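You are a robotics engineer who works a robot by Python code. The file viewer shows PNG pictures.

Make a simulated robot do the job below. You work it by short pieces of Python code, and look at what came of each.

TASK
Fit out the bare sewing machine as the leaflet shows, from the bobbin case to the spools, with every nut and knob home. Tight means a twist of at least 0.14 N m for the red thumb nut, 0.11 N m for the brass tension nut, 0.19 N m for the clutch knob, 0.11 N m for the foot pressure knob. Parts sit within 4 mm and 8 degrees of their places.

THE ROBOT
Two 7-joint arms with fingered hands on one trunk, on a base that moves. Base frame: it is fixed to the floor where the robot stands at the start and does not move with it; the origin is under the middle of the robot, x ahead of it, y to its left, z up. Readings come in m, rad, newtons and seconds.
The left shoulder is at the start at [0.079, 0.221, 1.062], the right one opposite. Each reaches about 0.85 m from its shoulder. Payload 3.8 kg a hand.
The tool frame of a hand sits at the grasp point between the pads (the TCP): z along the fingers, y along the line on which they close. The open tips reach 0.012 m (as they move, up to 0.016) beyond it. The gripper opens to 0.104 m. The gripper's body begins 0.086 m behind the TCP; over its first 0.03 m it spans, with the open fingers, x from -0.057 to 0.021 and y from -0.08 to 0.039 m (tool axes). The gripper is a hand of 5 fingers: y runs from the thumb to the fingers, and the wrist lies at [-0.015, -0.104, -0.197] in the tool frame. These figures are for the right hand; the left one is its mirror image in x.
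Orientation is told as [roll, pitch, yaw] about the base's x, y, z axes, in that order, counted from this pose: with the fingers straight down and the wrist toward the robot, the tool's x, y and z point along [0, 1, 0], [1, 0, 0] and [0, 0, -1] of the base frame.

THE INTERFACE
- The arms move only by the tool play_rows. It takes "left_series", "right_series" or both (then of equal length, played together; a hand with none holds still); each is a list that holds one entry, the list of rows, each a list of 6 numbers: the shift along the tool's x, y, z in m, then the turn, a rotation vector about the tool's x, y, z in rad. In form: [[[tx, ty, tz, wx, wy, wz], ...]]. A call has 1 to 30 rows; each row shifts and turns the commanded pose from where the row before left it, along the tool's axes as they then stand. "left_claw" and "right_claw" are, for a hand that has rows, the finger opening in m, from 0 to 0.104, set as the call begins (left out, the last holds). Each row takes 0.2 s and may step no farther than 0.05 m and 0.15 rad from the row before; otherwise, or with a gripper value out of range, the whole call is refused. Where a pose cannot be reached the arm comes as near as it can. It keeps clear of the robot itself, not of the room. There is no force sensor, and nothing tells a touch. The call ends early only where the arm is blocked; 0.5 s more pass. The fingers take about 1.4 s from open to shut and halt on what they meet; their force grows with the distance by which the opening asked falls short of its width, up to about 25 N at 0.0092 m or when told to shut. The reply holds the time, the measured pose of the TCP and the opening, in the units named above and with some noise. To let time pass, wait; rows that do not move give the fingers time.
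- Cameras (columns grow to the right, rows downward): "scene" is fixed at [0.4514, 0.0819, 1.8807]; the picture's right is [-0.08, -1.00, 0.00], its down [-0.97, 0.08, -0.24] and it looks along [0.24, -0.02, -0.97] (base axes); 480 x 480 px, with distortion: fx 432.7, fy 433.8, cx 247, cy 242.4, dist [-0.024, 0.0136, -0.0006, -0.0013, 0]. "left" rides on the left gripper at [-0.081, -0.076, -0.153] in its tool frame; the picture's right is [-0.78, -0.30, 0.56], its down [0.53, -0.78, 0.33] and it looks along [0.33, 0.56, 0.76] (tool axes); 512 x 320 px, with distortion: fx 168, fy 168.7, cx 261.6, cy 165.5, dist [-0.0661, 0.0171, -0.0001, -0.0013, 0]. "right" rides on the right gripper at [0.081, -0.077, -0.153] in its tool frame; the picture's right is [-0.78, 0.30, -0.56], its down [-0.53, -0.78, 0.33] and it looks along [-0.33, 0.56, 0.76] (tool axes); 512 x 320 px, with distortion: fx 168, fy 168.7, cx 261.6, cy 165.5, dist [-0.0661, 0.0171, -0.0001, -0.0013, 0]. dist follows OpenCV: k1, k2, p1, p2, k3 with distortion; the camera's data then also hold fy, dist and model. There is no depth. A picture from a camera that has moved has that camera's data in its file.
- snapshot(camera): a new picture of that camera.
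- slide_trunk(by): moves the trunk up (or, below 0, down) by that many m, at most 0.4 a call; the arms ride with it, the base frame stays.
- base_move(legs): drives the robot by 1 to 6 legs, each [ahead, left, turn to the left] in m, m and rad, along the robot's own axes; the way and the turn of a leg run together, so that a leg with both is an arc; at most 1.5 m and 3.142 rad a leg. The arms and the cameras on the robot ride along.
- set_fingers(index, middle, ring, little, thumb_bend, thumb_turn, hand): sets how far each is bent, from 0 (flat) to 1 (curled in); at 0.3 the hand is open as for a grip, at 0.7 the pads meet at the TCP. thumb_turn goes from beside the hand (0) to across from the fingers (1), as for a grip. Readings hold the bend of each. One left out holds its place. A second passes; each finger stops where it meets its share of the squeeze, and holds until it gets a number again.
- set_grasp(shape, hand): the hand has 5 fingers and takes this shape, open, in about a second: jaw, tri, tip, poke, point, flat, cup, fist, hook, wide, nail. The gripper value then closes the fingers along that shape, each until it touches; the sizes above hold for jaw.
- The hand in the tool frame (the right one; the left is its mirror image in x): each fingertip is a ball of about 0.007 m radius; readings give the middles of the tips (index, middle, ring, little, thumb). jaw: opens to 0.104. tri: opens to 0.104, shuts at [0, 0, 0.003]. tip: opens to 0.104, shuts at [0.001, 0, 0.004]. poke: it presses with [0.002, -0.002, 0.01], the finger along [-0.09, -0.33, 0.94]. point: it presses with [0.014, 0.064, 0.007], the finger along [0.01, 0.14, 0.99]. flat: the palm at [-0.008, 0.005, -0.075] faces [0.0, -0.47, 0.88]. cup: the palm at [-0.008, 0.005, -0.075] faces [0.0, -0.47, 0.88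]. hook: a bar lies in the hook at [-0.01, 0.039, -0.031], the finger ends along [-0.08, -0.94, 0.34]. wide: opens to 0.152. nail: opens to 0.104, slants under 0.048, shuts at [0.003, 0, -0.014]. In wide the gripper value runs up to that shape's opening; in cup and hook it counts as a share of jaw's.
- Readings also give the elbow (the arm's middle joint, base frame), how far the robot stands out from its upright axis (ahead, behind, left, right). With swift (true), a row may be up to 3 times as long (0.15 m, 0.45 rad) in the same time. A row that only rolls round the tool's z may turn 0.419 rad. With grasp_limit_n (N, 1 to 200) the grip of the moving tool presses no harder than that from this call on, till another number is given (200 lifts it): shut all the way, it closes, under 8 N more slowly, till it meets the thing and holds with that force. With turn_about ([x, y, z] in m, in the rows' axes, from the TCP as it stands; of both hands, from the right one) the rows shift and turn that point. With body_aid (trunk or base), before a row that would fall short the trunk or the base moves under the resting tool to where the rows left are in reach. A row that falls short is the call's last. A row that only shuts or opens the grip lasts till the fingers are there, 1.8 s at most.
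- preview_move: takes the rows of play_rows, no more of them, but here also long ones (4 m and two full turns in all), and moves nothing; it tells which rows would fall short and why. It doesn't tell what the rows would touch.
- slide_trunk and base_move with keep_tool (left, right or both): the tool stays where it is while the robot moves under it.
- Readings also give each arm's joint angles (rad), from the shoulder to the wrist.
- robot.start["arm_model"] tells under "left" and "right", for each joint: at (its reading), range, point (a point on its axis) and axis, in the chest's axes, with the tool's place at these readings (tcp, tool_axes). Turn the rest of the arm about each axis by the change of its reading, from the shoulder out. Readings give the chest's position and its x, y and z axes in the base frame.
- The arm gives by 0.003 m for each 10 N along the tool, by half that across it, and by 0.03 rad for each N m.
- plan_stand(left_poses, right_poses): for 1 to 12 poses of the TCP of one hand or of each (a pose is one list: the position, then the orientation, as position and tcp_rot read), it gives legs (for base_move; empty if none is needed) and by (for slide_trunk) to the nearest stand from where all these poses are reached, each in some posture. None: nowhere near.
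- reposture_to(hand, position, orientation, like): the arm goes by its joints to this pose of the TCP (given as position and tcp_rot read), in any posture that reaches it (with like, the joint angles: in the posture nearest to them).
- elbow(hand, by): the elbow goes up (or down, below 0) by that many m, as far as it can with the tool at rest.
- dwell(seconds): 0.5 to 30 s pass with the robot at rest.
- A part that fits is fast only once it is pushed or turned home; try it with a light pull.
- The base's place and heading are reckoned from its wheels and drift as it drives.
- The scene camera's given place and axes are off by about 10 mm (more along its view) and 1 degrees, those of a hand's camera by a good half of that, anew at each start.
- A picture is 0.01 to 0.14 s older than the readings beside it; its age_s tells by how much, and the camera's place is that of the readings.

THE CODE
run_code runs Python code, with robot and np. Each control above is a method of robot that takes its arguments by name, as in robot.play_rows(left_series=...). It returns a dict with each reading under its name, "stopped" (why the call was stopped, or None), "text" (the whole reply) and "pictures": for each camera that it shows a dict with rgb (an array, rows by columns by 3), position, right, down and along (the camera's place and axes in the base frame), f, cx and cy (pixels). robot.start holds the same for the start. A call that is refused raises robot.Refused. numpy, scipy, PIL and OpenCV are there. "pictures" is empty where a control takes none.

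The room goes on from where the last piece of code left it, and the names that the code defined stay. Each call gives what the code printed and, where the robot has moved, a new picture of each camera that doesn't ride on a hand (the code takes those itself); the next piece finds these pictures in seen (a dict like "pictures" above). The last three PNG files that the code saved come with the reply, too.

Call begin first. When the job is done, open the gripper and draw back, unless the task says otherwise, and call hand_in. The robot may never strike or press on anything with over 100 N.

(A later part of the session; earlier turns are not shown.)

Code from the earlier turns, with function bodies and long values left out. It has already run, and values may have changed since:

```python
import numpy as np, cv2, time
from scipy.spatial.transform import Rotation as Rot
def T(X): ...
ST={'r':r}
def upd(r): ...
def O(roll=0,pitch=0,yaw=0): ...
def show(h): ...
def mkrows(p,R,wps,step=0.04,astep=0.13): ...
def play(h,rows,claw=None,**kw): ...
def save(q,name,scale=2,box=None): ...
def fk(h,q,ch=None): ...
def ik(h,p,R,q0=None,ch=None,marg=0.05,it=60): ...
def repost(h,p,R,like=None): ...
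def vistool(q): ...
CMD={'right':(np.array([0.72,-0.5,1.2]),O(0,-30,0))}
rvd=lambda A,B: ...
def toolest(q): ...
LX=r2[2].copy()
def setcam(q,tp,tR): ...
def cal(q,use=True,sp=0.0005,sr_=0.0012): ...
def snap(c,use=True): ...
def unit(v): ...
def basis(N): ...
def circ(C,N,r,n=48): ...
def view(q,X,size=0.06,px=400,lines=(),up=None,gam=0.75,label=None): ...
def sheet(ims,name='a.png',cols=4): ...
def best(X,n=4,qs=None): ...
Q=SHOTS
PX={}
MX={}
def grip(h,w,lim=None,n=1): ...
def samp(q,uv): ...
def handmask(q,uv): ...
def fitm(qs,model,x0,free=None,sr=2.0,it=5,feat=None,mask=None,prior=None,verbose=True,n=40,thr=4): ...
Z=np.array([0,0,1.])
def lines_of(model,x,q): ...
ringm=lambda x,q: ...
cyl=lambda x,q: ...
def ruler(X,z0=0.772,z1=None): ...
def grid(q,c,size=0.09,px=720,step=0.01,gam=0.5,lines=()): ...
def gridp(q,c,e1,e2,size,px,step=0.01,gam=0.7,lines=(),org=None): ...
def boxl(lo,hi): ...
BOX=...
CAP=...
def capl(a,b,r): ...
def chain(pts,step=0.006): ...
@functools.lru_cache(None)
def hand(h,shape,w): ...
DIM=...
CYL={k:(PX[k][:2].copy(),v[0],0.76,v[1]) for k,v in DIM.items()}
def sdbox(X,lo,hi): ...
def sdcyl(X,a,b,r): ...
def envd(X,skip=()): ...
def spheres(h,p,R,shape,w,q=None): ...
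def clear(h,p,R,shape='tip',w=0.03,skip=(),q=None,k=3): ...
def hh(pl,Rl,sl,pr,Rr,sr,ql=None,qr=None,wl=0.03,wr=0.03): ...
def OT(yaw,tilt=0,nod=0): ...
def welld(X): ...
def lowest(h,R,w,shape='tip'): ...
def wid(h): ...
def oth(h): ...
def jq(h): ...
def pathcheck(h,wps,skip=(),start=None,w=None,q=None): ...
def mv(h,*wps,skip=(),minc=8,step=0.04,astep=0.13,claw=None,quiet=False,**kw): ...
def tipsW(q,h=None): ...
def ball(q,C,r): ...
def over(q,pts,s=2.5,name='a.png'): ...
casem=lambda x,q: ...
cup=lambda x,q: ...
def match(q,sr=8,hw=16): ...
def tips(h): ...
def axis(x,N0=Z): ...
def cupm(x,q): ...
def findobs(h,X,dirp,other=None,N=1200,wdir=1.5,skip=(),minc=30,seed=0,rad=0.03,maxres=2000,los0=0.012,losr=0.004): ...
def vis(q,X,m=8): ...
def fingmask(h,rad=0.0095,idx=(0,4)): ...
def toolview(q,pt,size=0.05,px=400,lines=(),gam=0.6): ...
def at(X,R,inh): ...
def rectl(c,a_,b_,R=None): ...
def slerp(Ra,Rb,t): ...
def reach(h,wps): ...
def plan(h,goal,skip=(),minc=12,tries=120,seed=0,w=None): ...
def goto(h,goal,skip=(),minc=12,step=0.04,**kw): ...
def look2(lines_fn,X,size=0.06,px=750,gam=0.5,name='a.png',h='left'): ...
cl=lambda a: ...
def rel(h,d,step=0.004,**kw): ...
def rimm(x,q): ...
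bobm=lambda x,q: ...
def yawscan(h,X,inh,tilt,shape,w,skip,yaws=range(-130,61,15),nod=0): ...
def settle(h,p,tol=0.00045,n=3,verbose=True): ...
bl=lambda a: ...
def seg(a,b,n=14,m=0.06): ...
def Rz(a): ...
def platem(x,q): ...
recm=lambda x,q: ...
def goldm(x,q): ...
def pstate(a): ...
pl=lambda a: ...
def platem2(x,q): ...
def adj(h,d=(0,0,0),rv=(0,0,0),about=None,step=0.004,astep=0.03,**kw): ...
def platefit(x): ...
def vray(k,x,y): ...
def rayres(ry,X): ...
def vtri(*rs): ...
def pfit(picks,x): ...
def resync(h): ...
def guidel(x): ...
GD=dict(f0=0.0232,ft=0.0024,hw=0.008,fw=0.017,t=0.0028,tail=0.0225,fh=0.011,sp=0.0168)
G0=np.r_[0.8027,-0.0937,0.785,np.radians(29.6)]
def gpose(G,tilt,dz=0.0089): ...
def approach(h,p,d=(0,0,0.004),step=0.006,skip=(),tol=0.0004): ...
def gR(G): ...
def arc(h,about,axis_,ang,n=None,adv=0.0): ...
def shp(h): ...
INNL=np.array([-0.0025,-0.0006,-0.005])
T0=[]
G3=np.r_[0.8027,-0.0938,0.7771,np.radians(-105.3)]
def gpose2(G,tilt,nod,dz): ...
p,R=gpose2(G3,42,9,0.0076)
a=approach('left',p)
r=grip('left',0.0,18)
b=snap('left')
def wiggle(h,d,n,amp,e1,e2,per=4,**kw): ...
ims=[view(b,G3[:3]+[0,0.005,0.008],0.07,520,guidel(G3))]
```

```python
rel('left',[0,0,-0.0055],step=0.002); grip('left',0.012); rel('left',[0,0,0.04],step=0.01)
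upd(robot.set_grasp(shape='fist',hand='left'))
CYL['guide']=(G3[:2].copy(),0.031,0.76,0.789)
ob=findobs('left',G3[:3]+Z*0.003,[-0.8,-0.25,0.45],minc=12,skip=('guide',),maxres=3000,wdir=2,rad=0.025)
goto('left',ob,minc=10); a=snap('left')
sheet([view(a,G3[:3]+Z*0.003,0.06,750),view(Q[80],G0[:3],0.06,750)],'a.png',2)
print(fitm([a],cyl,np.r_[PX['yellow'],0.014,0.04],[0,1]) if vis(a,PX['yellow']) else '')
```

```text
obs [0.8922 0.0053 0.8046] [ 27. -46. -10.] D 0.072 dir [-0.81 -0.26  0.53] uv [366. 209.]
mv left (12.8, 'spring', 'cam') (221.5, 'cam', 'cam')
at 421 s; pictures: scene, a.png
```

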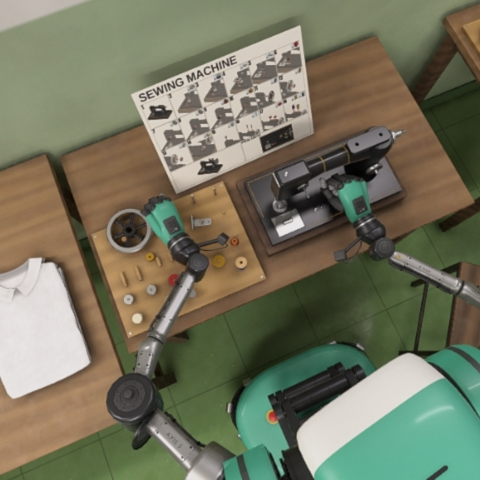

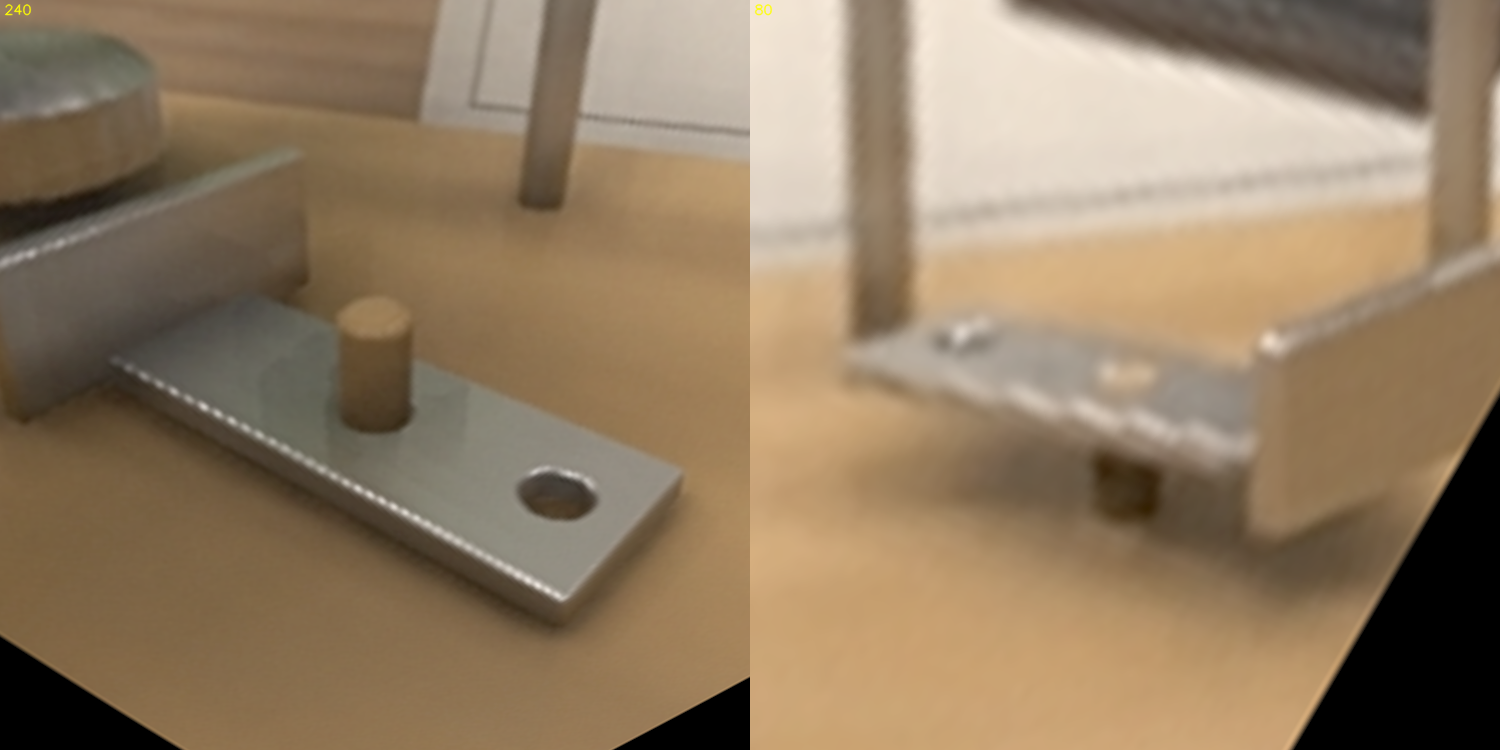

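```python
import inspect, time
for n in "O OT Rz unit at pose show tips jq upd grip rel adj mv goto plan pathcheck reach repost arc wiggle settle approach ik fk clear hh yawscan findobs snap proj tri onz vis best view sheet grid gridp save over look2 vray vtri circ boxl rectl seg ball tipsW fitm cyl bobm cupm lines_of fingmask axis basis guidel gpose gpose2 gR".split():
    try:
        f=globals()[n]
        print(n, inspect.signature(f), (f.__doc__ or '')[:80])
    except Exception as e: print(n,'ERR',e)
print(GD, G3)
print(PX); print(MX); print(DIM); print(CYL); print(BOX); print(CAP)
show('left'); show('right')
```

```text
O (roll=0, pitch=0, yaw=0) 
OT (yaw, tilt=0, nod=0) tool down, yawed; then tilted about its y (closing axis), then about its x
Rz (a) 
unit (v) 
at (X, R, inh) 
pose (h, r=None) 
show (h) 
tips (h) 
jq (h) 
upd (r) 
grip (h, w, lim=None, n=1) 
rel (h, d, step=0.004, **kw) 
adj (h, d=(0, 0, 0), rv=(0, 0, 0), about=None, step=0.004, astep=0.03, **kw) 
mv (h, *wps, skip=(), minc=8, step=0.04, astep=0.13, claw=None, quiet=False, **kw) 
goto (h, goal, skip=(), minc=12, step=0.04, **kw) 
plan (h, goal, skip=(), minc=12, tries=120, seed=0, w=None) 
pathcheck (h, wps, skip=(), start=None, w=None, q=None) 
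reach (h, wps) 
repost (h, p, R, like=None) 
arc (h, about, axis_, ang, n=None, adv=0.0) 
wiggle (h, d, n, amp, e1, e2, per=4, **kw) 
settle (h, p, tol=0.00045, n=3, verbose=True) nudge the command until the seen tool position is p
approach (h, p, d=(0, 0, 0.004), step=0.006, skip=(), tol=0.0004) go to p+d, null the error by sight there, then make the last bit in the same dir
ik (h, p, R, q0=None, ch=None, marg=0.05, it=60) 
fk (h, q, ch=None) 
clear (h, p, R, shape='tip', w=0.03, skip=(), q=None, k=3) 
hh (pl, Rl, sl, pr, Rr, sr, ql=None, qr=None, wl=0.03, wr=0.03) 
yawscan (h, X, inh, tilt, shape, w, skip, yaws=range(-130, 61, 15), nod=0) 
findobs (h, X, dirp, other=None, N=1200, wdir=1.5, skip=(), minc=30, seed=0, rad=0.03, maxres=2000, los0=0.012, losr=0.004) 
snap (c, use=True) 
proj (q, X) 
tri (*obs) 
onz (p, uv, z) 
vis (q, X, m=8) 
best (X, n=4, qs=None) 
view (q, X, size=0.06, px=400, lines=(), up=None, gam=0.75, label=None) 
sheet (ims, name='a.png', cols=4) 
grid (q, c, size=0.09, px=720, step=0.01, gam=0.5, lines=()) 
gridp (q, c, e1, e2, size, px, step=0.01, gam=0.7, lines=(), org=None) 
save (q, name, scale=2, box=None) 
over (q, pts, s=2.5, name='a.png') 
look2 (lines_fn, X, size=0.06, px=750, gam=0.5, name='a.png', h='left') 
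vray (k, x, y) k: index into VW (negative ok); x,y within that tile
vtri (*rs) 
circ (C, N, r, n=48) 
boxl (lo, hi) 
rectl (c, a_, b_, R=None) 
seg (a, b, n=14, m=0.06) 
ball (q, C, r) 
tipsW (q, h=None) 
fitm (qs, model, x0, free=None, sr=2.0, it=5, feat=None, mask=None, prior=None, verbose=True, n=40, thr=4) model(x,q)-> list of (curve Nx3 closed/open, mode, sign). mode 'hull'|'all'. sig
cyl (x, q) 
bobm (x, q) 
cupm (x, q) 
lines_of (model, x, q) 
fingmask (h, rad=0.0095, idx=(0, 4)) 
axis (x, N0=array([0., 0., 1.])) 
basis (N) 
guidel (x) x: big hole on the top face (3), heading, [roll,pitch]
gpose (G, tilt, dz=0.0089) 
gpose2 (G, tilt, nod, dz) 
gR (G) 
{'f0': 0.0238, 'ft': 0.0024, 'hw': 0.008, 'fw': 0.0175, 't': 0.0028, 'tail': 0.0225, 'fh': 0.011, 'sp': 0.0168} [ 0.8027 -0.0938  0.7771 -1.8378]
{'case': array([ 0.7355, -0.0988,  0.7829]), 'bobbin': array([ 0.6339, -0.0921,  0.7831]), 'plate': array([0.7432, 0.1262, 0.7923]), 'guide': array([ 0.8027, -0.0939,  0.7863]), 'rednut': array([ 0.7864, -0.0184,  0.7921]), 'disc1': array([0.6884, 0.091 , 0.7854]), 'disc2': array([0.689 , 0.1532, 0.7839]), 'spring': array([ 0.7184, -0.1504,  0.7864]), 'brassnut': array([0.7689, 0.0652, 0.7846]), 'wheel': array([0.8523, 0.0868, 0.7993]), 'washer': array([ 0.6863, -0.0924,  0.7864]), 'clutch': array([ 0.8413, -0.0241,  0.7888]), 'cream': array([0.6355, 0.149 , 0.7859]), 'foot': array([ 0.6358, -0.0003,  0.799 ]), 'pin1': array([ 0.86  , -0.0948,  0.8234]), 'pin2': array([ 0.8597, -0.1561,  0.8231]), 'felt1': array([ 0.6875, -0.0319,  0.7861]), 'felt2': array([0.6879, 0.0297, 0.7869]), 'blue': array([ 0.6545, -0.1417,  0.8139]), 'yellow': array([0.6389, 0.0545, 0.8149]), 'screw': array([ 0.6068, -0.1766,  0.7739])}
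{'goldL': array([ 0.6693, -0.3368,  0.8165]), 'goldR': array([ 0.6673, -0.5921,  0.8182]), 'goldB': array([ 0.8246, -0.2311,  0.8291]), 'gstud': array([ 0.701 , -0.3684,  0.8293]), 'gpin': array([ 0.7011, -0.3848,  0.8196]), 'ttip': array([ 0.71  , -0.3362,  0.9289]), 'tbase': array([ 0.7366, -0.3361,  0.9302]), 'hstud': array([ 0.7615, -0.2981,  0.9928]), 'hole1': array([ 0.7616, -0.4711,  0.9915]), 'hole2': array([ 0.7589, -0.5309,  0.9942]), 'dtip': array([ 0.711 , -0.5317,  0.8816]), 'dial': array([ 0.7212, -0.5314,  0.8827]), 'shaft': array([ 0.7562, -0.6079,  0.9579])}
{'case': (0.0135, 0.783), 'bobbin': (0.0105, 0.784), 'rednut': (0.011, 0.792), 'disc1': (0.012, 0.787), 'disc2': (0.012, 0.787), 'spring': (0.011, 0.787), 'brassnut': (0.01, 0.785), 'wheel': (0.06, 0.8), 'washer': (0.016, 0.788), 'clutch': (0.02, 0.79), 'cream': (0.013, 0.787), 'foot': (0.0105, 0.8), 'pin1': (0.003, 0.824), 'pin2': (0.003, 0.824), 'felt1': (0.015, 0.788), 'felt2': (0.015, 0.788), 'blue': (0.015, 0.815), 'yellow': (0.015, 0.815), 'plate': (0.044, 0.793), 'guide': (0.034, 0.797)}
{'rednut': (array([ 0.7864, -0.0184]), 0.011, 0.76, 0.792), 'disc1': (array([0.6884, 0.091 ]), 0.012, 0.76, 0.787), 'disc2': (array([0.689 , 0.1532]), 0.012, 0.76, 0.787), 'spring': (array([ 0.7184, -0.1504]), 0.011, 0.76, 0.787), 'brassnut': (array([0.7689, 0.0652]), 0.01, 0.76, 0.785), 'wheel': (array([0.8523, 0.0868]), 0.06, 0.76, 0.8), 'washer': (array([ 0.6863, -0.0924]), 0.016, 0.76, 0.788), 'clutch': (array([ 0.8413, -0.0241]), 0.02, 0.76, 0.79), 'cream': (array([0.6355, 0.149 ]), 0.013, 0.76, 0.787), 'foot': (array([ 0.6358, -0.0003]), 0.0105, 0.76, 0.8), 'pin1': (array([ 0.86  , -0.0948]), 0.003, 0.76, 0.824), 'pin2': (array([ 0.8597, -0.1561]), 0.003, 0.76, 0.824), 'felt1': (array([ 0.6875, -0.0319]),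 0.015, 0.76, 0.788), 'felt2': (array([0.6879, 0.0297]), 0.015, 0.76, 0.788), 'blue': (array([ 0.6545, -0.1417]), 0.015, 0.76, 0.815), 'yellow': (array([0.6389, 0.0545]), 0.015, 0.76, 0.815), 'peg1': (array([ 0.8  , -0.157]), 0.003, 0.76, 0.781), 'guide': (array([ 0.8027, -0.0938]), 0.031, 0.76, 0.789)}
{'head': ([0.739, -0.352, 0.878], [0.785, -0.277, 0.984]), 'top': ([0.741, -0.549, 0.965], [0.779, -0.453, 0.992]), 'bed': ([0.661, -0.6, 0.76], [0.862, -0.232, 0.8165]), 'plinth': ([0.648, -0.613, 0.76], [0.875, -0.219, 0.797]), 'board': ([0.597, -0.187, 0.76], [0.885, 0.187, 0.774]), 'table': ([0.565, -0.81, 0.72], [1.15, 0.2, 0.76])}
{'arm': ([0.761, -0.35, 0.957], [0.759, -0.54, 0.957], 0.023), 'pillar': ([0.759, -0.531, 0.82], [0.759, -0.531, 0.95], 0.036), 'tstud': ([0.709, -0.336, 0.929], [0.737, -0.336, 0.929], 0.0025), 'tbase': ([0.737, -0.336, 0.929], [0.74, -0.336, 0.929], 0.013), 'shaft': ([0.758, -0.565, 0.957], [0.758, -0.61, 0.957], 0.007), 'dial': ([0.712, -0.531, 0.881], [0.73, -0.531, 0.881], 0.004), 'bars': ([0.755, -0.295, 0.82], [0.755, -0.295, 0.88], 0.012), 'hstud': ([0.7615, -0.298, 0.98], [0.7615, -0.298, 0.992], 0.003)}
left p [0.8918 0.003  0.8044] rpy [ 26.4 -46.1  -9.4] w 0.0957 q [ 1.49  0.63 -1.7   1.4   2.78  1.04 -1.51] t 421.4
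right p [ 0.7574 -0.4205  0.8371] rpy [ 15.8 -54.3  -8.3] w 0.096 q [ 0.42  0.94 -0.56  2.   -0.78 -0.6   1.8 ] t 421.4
at 421 s; pictures: none, as the robot has not moved
```

```python
q=snap('left'); s=snap('scene')
print(q['id'],q['nm'],q['dx'])
G=G3
ims=[view(q,G[:3],0.08,760,(),gam=0.6), view(q,G[:3],0.08,760,guidel(G),gam=0.6)]
sheet(ims,'a.png',2)
save(s,'b.png',2)
save(q,'c.png',2.5)
```

```text
241 31 [ 0.0004 -0.0003 -0.0002  0.0001  0.0003  0.0003]
at 421 s; pictures: a.png, b.png, c.png
```

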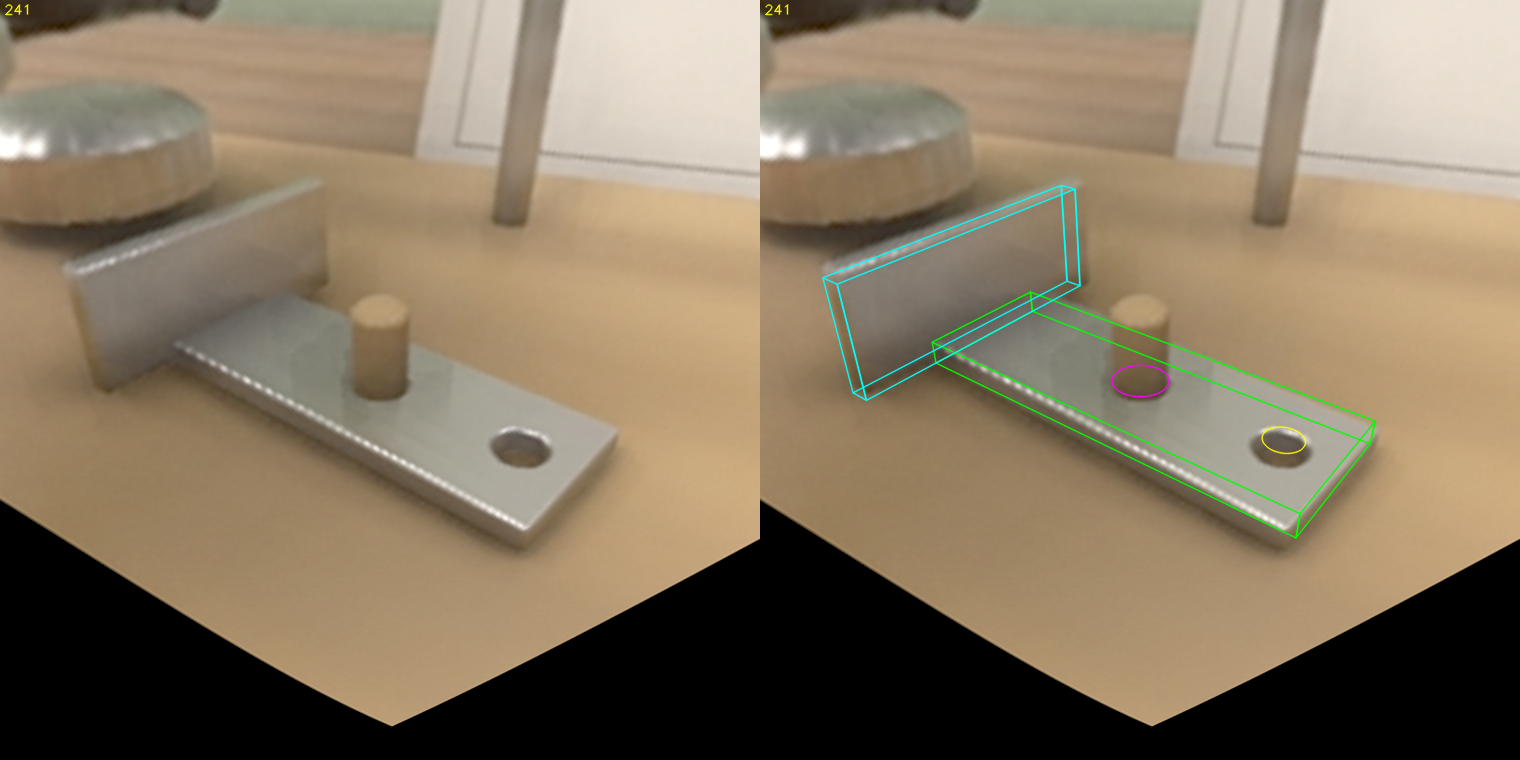

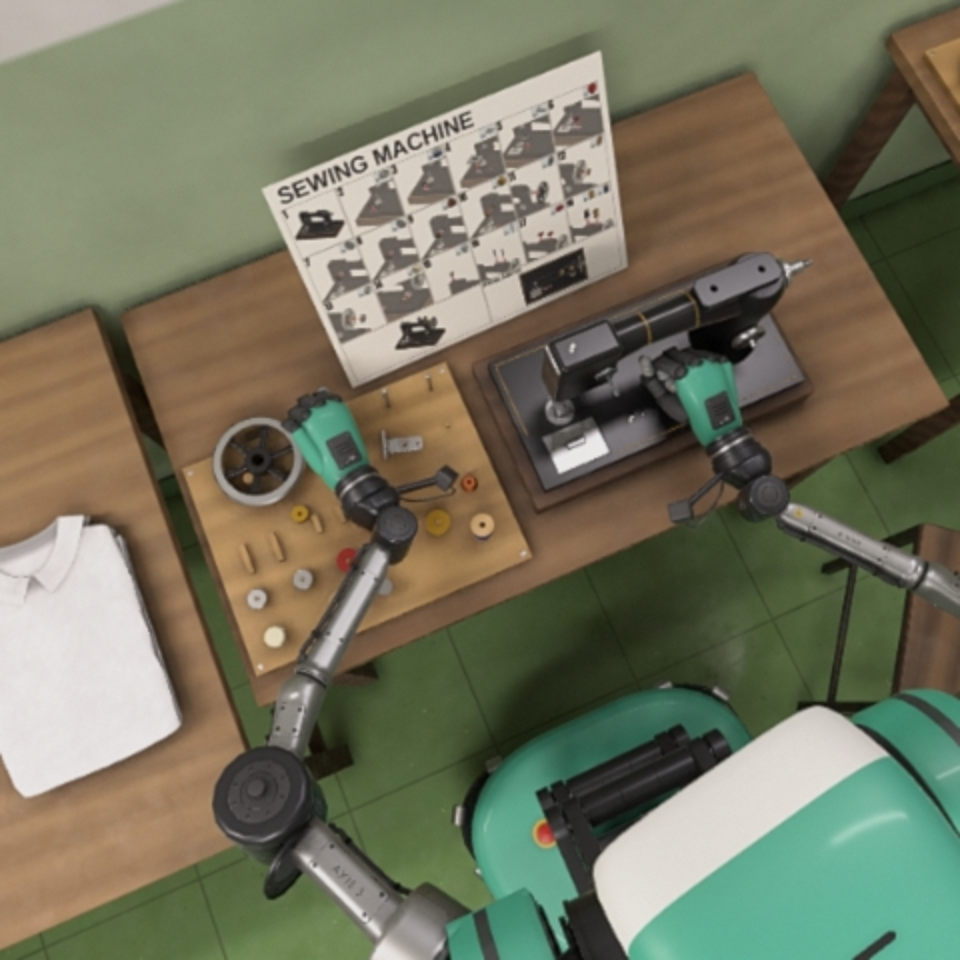

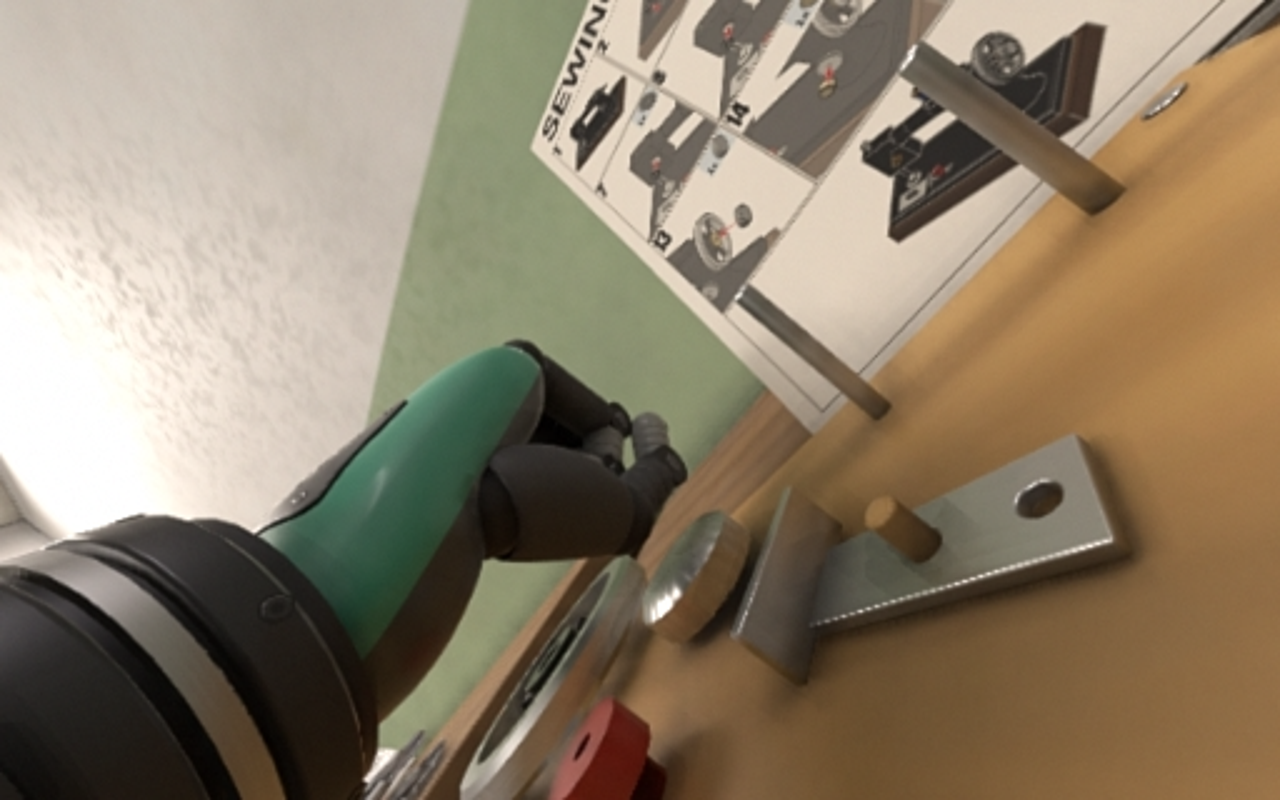

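```python
def vz(k,x,y,z):
    o,d=vray(k,x,y)[:2]; return o+d*(z-o[2])/d[2]
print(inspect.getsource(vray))
for nm,xy in dict(tb=(616,430),tf=(523,528),jf=(177,345),peg=(381,384),sh=(521,448),jb=(285,293)).items():
    print(nm,vz(-2,*xy,0.7771).round(4))
a=vz(-2,523,528,0.7771)-vz(-2,177,345,0.7771); print(np.degrees(np.arctan2(a[1],a[0])))
a=vz(-2,521,448,0.7771)-vz(-2,381,384,0.7771); print(np.degrees(np.arctan2(a[1],a[0])),np.linalg.norm(a))
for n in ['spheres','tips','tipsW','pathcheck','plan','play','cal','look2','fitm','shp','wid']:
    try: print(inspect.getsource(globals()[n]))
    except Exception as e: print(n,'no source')
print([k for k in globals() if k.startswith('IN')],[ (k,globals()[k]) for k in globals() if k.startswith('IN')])
```

```text
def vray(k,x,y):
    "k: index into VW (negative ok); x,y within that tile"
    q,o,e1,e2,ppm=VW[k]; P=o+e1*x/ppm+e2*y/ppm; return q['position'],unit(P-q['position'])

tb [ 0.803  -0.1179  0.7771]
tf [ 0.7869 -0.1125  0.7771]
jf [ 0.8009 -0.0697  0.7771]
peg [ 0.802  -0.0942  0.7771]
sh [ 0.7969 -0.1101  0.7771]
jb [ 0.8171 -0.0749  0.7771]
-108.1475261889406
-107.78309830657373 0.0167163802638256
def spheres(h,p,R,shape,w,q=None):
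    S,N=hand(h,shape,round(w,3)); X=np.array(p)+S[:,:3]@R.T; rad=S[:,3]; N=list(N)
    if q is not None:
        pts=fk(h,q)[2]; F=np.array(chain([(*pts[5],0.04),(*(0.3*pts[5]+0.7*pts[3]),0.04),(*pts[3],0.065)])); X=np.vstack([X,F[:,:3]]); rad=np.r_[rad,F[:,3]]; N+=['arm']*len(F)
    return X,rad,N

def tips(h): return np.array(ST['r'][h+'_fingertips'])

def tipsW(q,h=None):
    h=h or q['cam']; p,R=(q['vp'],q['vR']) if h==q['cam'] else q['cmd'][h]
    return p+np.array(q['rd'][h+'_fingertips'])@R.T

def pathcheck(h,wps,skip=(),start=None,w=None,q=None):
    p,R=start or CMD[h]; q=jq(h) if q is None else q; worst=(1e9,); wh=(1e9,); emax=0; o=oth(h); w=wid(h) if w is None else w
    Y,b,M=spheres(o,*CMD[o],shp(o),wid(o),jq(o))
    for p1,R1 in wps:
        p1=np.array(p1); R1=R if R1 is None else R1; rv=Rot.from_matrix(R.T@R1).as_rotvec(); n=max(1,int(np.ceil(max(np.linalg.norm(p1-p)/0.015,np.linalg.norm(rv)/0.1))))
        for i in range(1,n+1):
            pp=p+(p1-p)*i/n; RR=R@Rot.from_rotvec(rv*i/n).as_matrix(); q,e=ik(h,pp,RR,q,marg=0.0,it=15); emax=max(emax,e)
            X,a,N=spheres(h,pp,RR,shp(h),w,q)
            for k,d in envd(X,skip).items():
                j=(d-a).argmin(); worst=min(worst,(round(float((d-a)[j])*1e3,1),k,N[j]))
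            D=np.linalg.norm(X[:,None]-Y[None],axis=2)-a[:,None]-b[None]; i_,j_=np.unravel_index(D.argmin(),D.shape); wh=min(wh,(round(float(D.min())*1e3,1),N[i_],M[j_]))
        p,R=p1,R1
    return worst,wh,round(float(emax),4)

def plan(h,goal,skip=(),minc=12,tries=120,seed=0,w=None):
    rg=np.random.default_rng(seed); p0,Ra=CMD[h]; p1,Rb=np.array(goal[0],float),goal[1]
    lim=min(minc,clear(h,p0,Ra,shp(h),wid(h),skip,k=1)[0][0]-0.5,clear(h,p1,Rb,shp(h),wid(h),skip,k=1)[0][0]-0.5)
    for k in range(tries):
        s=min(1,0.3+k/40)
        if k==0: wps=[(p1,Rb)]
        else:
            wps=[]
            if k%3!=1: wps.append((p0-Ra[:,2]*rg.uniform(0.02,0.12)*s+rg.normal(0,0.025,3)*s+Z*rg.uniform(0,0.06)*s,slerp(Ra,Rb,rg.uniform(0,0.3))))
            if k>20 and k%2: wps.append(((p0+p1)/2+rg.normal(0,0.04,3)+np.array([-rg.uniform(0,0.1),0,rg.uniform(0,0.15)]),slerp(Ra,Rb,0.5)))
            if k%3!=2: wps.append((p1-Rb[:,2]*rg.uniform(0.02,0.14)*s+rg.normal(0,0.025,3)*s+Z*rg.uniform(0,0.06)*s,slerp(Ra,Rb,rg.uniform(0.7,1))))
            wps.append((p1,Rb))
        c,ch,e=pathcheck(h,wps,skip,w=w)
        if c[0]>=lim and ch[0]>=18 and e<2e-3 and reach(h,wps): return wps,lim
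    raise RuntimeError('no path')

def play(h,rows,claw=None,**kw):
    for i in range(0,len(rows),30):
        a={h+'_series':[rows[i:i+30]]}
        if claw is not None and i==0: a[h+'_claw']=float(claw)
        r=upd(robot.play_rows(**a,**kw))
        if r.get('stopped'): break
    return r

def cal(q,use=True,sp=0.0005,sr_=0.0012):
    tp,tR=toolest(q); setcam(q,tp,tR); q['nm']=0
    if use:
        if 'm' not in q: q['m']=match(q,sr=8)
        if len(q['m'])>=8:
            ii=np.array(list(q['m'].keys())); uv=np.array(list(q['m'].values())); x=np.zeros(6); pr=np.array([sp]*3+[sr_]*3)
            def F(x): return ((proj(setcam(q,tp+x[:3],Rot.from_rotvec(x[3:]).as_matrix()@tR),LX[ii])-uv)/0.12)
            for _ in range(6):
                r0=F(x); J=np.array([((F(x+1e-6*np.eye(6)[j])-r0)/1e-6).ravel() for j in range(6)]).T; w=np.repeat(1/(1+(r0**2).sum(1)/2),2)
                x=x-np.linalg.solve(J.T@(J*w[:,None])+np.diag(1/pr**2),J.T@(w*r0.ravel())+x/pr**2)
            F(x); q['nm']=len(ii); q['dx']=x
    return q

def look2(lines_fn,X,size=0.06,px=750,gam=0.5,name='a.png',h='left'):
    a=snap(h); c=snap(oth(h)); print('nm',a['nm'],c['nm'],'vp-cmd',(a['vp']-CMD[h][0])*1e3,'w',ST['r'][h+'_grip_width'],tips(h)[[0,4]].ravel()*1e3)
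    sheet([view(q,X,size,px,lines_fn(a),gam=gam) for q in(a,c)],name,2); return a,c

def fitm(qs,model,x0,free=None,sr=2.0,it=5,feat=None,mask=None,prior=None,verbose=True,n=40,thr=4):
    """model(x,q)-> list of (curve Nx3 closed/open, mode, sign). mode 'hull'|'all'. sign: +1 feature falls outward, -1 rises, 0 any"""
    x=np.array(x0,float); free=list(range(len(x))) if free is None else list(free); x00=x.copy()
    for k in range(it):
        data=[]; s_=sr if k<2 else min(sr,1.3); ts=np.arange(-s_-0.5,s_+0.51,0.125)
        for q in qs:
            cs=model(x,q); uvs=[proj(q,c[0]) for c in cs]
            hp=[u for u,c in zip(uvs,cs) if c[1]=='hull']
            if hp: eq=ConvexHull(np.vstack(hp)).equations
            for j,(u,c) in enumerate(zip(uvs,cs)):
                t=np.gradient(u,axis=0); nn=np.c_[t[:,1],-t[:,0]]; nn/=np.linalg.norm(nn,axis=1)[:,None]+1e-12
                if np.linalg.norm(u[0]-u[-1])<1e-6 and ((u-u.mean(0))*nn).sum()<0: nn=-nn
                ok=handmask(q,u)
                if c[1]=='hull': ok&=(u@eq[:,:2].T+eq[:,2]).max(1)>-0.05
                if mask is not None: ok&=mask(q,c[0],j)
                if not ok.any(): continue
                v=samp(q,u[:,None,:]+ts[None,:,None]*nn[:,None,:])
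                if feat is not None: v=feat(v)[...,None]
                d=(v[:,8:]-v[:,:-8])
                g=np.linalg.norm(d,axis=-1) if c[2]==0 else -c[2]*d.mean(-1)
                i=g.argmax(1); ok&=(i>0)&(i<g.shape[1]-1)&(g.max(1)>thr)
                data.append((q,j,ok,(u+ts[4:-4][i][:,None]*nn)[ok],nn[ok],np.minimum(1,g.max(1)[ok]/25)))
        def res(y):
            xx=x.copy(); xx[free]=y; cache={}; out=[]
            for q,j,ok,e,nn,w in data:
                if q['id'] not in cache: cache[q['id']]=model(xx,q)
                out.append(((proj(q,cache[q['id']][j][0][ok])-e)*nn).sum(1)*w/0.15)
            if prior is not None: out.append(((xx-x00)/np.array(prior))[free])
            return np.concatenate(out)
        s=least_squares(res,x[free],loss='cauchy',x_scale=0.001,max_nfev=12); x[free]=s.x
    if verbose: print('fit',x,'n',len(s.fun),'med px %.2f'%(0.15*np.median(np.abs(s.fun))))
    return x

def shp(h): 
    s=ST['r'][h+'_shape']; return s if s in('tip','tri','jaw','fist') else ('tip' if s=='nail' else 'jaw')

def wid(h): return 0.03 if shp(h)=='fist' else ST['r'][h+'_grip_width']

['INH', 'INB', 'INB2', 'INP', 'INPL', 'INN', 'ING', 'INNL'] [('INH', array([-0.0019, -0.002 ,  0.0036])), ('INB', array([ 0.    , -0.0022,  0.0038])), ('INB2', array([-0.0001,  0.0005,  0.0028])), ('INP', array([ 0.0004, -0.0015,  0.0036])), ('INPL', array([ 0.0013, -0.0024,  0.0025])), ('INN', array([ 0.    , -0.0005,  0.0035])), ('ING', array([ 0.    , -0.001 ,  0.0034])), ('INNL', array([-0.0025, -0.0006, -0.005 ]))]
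at 421 s; pictures: none, as the robot has not moved
```

```python
G4=np.array([0.8023,-0.0940,0.7771,np.radians(-108)])
Rn=OT(-18,0)
pn=at(np.r_[G4[:2],0.774+0.0078],Rn,INNL); print(pn)
goto('left',(pn+[0,0,0.07],Rn))
upd(robot.set_grasp(shape='nail',hand='left'))
for w in (0.030,0.024,0.020,0.016,0.012,0.024):
    grip('left',w,25,n=2); print(w,ST['r']['left_grip_width'],(tips('left')*1e3).round(1).tolist())
o=findobs('right',G4[:3],[-0.45,-0.85,0.35],other=[(pn,Rn,'tip',0.03,ik('left',pn,Rn,jq('left'))[0]),(*CMD['left'],'tip',0.03,jq('left'))],skip=('guide','board'),los0=0.03,minc=20)
```

```text
[ 0.8036 -0.0918  0.7768]
Traceback (most recent call last):
  File "code108", line 5, in <module>
    goto('left',(pn+[0,0,0.07],Rn))
    ~~~~^^^^^^^^^^^^^^^^^^^^^^^^^^^
  File "code55", line 24, in goto
    wps,lim=plan(h,goal,skip,minc); return mv(h,*wps,skip=skip,minc=lim-0.1,step=step,**kw)
            ~~~~^^^^^^^^^^^^^^^^^^
  File "code55", line 22, in plan
    raise RuntimeError('no path')
RuntimeError: no path
at 421 s; pictures: none, as the robot has not moved
```

```python
print(clear('left',*CMD['left'],'fist'), clear('left',pn+[0,0,0.07],Rn,'fist'))
print(ik('left',pn+[0,0,0.07],Rn,jq('left')), ik('left',pn,Rn,jq('left')))
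p,R=CMD['left']
for wps in ([(p+[0,0,0.05],R)],[(p+[0,0,0.05],R),(pn+[0,0,0.07],Rn)],[(p+[-0.02,-0.01,0.07],R),(pn+[0,0,0.07],Rn)]):
    print(pathcheck('left',wps),reach('left',wps))
print(robot.start['arm_model']['left'])
```

```text
[(12.8, 'spring', 'cam'), (13.4, 'clutch', 'thumb'), (19.3, 'board', 'cam')] [(54.1, 'pin1', 'fing'), (63.5, 'pin2', 'thumb'), (69.8, 'guide', 'thumb')]
(array([ 0.9419, -0.2511, -0.2306,  1.4511,  2.8123,  1.52  , -2.952 ]), np.float64(0.11184527833860067)) (array([ 0.8277, -0.2191, -0.2434,  1.4082,  2.8123,  1.3602, -2.952 ]), np.float64(0.10442617930983632))
((23.6, 'spring', 'cam'), (235.2, 'cam', 'cam'), 0.0) True
((23.6, 'spring', 'cam'), (205.5, 'arm', 'cam'), 0.0975) False
((23.7, 'spring', 'cam'), (204.5, 'cam', 'cam'), 0.0975) False
{'at': [2.10085, 0.96307, -0.79308, 1.46136, 1.29119, -2.0101, 0.35517], 'range': [[-1.15192, 2.96706], [-0.40143, 2.56563], [-2.56563, 2.56563], [0.03491, 2.51327], [-2.86234, 2.86234], [-2.00713, 2.00713], [-3.00197, 3.00197]], 'point': [[0.0396, 0.152, 0.0002], [0.0396, 0.221, 0.0002], [0.0827, 0.2929, 0.0255], [0.1878, 0.4487, 0.1112], [0.2231, 0.4412, 0.2141], [0.2682, 0.371, 0.421], [0.311, 0.371, 0.3864]], 'axis': [[0.0, -1.0, -0.0001], [-0.5059, -0.0001, 0.8626], [-0.4925, -0.821, -0.2889], [0.8574, -0.4006, -0.3231], [-0.2025, 0.3147, -0.9273], [-0.2183, -0.9376, -0.2706], [-0.7779, -0.0002, 0.6284]], 'slides': [False, False, False, False, False, False, False], 'tcp': [0.4175, 0.356, 0.255], 'tool_axes': [[-0.0003, 1.0, 0.0001], [0.97, 0.0002, 0.2431], [0.2431, 0.0001, -0.97]]}
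at 421 s; pictures: scene
```

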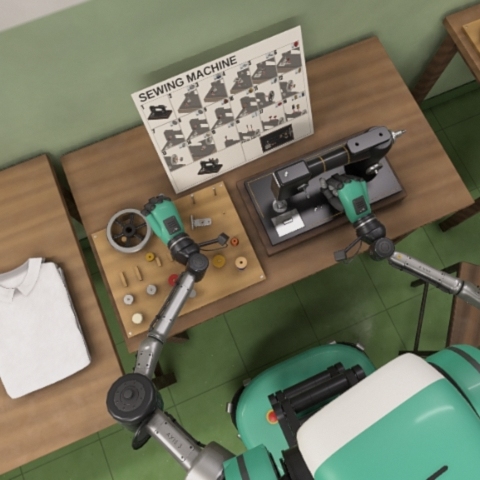

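```python
p,R=CMD['left']
mv('left',(p+[0,0,0.05],R),(p+[-0.05,0.02,0.19],R))
tgt=pn+[-0.03,0.03,0.17]
for q0 in ([1.0,0.3,-0.3,1.4,0,-1.0,0],[1.0,0.6,-0.8,1.4,0.8,-1.0,0.3]):
    print(ik('left',tgt,Rn,q0),ik('left',pn,Rn,q0))
```

```text
mv left (23.6, 'spring', 'cam') (233.8, 'cam', 'cam')
(array([ 1.164 ,  0.1354, -0.2289,  1.5923,  0.3875, -1.8021,  0.0335]), np.float64(1.9366467228298315e-06)) (array([ 0.9245,  0.1057, -0.3144,  1.4142,  0.3008, -1.3858,  0.0126]), np.float64(7.894854820026237e-05))
(array([ 1.3956,  0.5564, -0.7362,  1.5924,  0.8977, -1.545 ,  0.3745]), np.float64(1.2336515649561295e-06)) (array([ 1.1716,  0.4665, -0.8572,  1.4138,  0.7108, -1.1965,  0.3636]), np.float64(2.6162091621373663e-06))
at 424 s; pictures: scene
```

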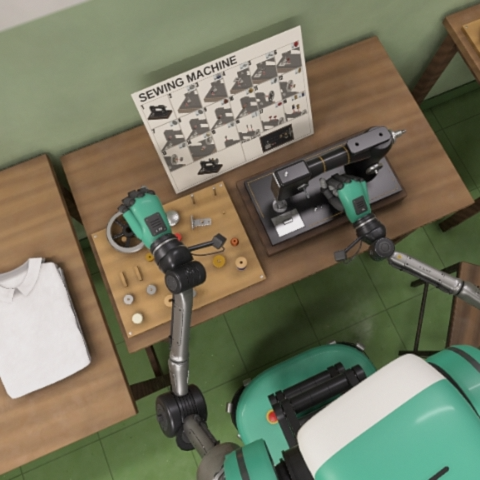

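```python
p,R=CMD['left']
mv('left',(np.array([0.72,0.03,1.05]),R))
tgt=np.array([0.68,0.02,1.0]); Rt=O(0,-25,-15)
qq,e=ik('left',tgt,Rt,[1.2,0.5,-0.8,1.6,0.8,-1.2,0.36]); print(qq,e)
r=repost('left',tgt,Rt,qq); CMD['left']=(tgt,Rt); print(r['text'][:300]); show('left')
goto('left',(pn+[0,0,0.07],Rn)); show('left')
upd(robot.set_grasp(shape='nail',hand='left'))
for w in (0.030,0.024,0.020,0.016,0.012,0.024):
    grip('left',w,25,n=2); print(w,ST['r']['left_grip_width'],(tips('left')*1e3).round(1).tolist())
o=findobs('right',G4[:3],[-0.45,-0.85,0.35],other=[(pn,Rn,'tip',0.03,ik('left',pn,Rn,jq('left'))[0]),(*CMD['left'],'tip',0.03,jq('left'))],skip=('guide','board'),los0=0.03,minc=20)
```

```text
Traceback (most recent call last):
  File "code111", line 3, in <module>
    mv('left',(np.array([0.72,0.03,1.05]),R))
    ~~^^^^^^^^^^^^^^^^^^^^^^^^^^^^^^^^^^^^^^^
  File "code37", line 28, in mv
    if not t.startswith('every row'): raise RuntimeError(t[:600])
                                      ^^^^^^^^^^^^^^^^^^^^^^^^^^^
RuntimeError: left hand would fall short: row 3 (row 3: joint 5, 7 at its end (1 is at the shoulder); short by 0.023 m and 0.017 rad; another posture of the arm reaches the last pose; with body_aid the robot looks for a place from which the rows are in reach)
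left fingertips at the last pose, as now bent (base frame): [[0.636, 0.23, 1.079], [0.628, 0.243, 1.082], [0.615, 0.252, 1.088], [0.607, 0.261, 1.094], [0.679, 0.242, 1.068]]
at 424 s; pictures: scene
```

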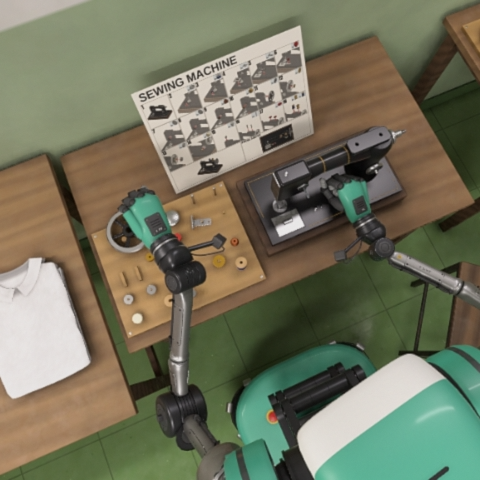

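```python
print(LX.min(0),LX.max(0))
def sweep(h,q1,n=25):
    q0=jq(h); worst=(1e9,); mx=-1
    for s in np.linspace(0,1,n):
        q=q0+(q1-q0)*s; p,R=fk(h,q)[:2]; X,a,N=spheres(h,p,R,shp(h),wid(h),q)
        for k,d in envd(X,()).items():
            j=(d-a).argmin(); worst=min(worst,(round(float((d-a)[j])*1e3,1),k,N[j],round(s,2)))
        mx=max(mx,(X[:,0]+a).max())
    return worst,mx
print(jq('left'), list(envd(np.zeros((1,3)),()).keys()))
tgt=np.array([0.70,0.02,1.02]); Rt=O(0,-25,-15)
qq,e=ik('left',tgt,Rt,[1.2,0.5,-0.8,1.6,0.8,-1.2,0.36]); print(qq,e,sweep('left',qq))
```

```text
[ 0.9245 -0.4598  0.7853] [ 1.0547 -0.0724  1.0127]
[ 0.873  0.363 -0.375  1.861  2.859  1.047 -2.772] ['head', 'top', 'bed', 'plinth', 'board', 'table', 'arm', 'pillar', 'tstud', 'tbase', 'shaft', 'dial', 'bars', 'hstud', 'rednut', 'disc1', 'disc2', 'spring', 'brassnut', 'wheel', 'washer', 'clutch', 'cream', 'foot', 'pin1', 'pin2', 'felt1', 'felt2', 'blue', 'yellow', 'peg1', 'guide', 'leaf']
[ 1.0315  1.0862 -0.38    2.1873  0.9604 -1.2113  0.5547] 3.0258696469396052e-05 ((128.0, 'table', 'arm', np.float64(0.0)), np.float64(0.851156953286798))
at 424 s; pictures: none, as the robot has not moved
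```

```python
r=repost('left',tgt,Rt,qq); CMD['left']=(tgt,Rt); print(r['text'][:200]); show('left')
goto('left',(pn+[0,0,0.07],Rn)); show('left')
upd(robot.set_grasp(shape='nail',hand='left'))
for w in (0.030,0.024,0.020,0.016,0.012,0.024):
    grip('left',w,25,n=2); print(w,ST['r']['left_grip_width'],(tips('left')*1e3).round(1).tolist())
o=findobs('right',G4[:3],[-0.45,-0.85,0.35],other=[(pn,Rn,'tip',0.03,ik('left',pn,Rn,jq('left'))[0]),(*CMD['left'],'tip',0.03,jq('left'))],skip=('guide','board'),los0=0.03,minc=20)
```

```text
time_s: 428.6
left_position: [0.6544, 0.253, 1.0206]
left_tcp_rot: [0.0, -0.434, 0.072]
left_grip_width: 0.0957
left_shape: fist
left_bend: [1.0, 1.0, 1.0, 1.0, 0.86, 0.85]
left_fingertips: [[-0.0062,
left p [0.7013 0.02   1.0206] rpy [ -0.  -24.9 -15.4] w 0.0957 q [ 1.14  1.18 -0.53  2.19  1.01 -1.13  0.61] t 428.6
mv left (54.1, 'pin1', 'fing') (229.4, 'cam', 'cam')
left p [ 0.803  -0.0913  0.8455] rpy [  0.3   0.1 -18. ] w 0.0957 q [ 1.34  0.52 -0.93  1.46  0.84 -1.29  0.42] t 430.3
0.03 0.0299 [[-2.0, 22.0, -14.8], [9.0, -3.9, -47.0], [24.8, -6.8, -56.2], [36.4, -8.8, -62.0], [-2.2, -23.4, -15.2]]
0.024 0.0235 [[-3.0, 19.2, -14.6], [9.0, -3.9, -47.0], [24.8, -6.8, -56.2], [36.4, -8.8, -62.0], [-2.3, -20.0, -15.2]]
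0.02 0.0205 [[-2.8, 17.1, -13.9], [9.0, -3.9, -47.0], [25.0, -7.5, -55.0], [36.8, -7.8, -60.9], [-1.9, -17.0, -14.9]]
0.016 0.0166 [[-3.3, 16.0, -14.0], [9.0, -3.9, -47.0], [25.0, -7.5, -55.0], [35.7, -7.5, -61.6], [-1.7, -15.5, -15.7]]
0.012 0.0123 [[-2.6, 12.7, -12.9], [9.0, -3.9, -47.0], [25.0, -7.5, -55.0], [35.7, -7.5, -61.6], [-3.1, -14.1, -14.6]]
0.024 0.0235 [[-1.8, 18.9, -12.7], [9.0, -3.9, -47.0], [25.0, -7.5, -55.0], [37.0, -7.5, -62.0], [-2.9, -20.8, -14.4]]
no obs
at 438 s; pictures: scene
```

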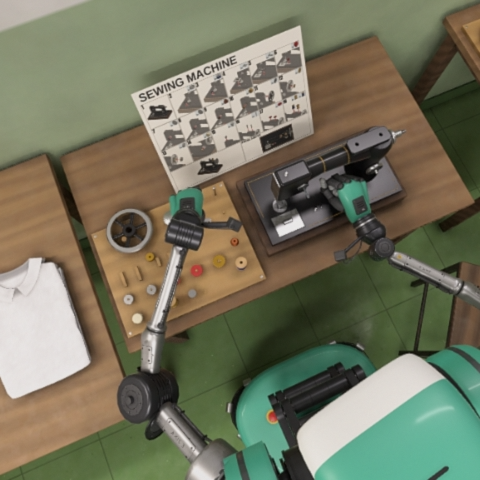

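```python
INNB=np.array([-0.0025,-0.0003,-0.0145])
pn=at(np.r_[G4[:2],0.774+0.0078],Rn,INNB); print(pn)
oth_=[(pn+[0,0,0.018],Rn,'tip',0.03,ik('left',pn,Rn,jq('left'))[0]),(pn+[0,0,0.06],Rn,'tip',0.03,jq('left'))]
OB=[]
for d in ([-0.9,-0.4,0.3],[-0.7,-0.6,0.5],[-0.2,-0.9,0.4],[-0.95,0.1,0.3]):
    OB.append(findobs('right',G4[:3],d,other=oth_,skip=('guide','board'),los0=0.035,minc=18,wdir=0.7,N=900))
for q in Q[200:]:
    if q['cam']=='right': print(q['id'],q['position'].round(3),end='; ')
```

```text
[ 0.8034 -0.0917  0.7673]
no obs
no obs
no obs
obs [ 0.7303 -0.2263  0.8662] [ 51. -67. -66.] D 0.221 dir [-0.93  0.01  0.37] uv [ 74. 270.]
at 438 s; pictures: none, as the robot has not moved
```

```python
grip('left',0.024,25)
a=snap('left'); print(a['nm'],(a['vp']-CMD['left'][0])*1e3)
rel('left',pn+[0,0,0.016]-CMD['left'][0],step=0.012)
a=settle('left',pn+[0,0,0.016])
def gl(q,G=None):
    G=G4 if G is None else G
    T=tipsW(q,'left'); return guidel(G)[:2]+[ball(q,T[0],0.007),ball(q,T[4],0.007),np.array([G[:3]+Rz(G[3])@[0,-0.02,-0.003],G[:3]+Rz(G[3])@[0,0.02,-0.003]])]
sheet([view(a,G4[:3]+[0,0,0.008],0.075,760,(),gam=0.55),view(a,G4[:3]+[0,0,0.008],0.075,760,gl(a),gam=0.55)],'a.png',2)
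```

```text
68 [-0.4603 -0.0149 -0.2123]
settle err mm [ 0.09 -0.26  0.26] nm 38 it 2
at 441 s; pictures: scene, a.png
```

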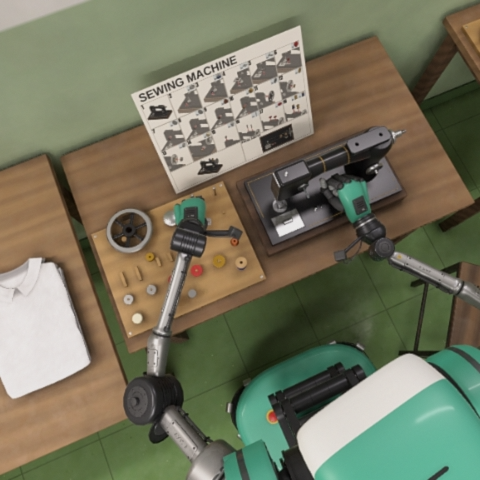

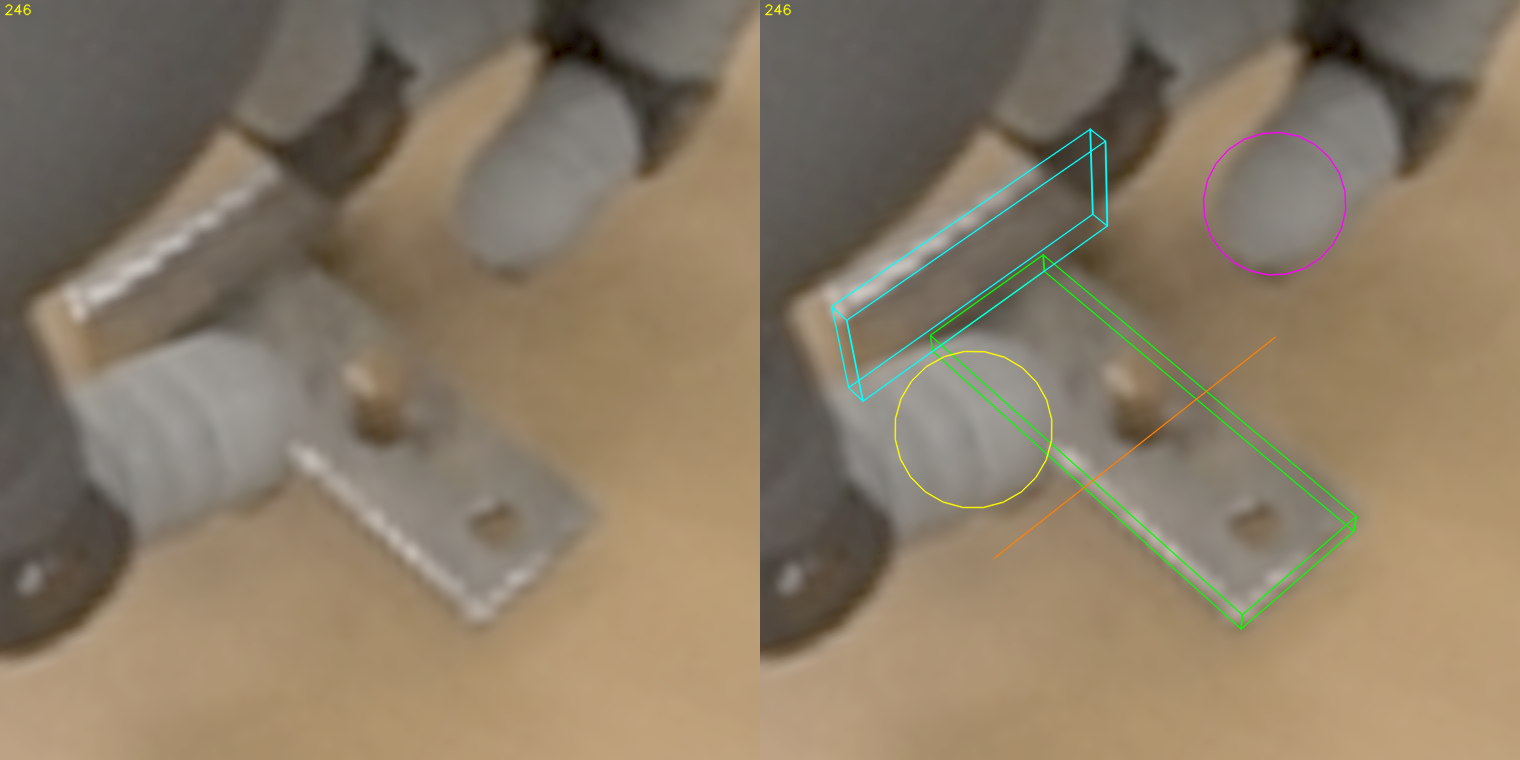

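```python
off=np.array([0.0001,0.0004,0])
rel('left',[0,0,-0.011]+off,step=0.006); a=settle('left',pn+off+[0,0,0.005])
rel('left',[0,0,-0.0058],step=0.002); a=snap('left'); print('z err',(a['vp']-pn)*1e3,(a['vp']-CMD['left'][0])*1e3)
grip('left',0.0,20); b=snap('left'); print(ST['r']['left_grip_width'],(tips('left')[[0,4]]*1e3).round(1),(b['vp']-pn)*1e3)
sheet([view(q,G4[:3]+[0,0,0.004],0.065,760,gl(q),gam=0.55) for q in(a,b)],'a.png',2)
```

```text
settle err mm [ 0.31 -0.41  0.17] nm 31 it 1
z err [-0.0105  0.4057  0.0528] [ 1.0775 -0.5229  0.1983]
0.0132 [[ -2.4  14.  -13. ]
 [ -3.9 -14.9 -14.4]] [ 0.4895 -0.2439  0.1582]
at 444 s; pictures: scene, a.png
```

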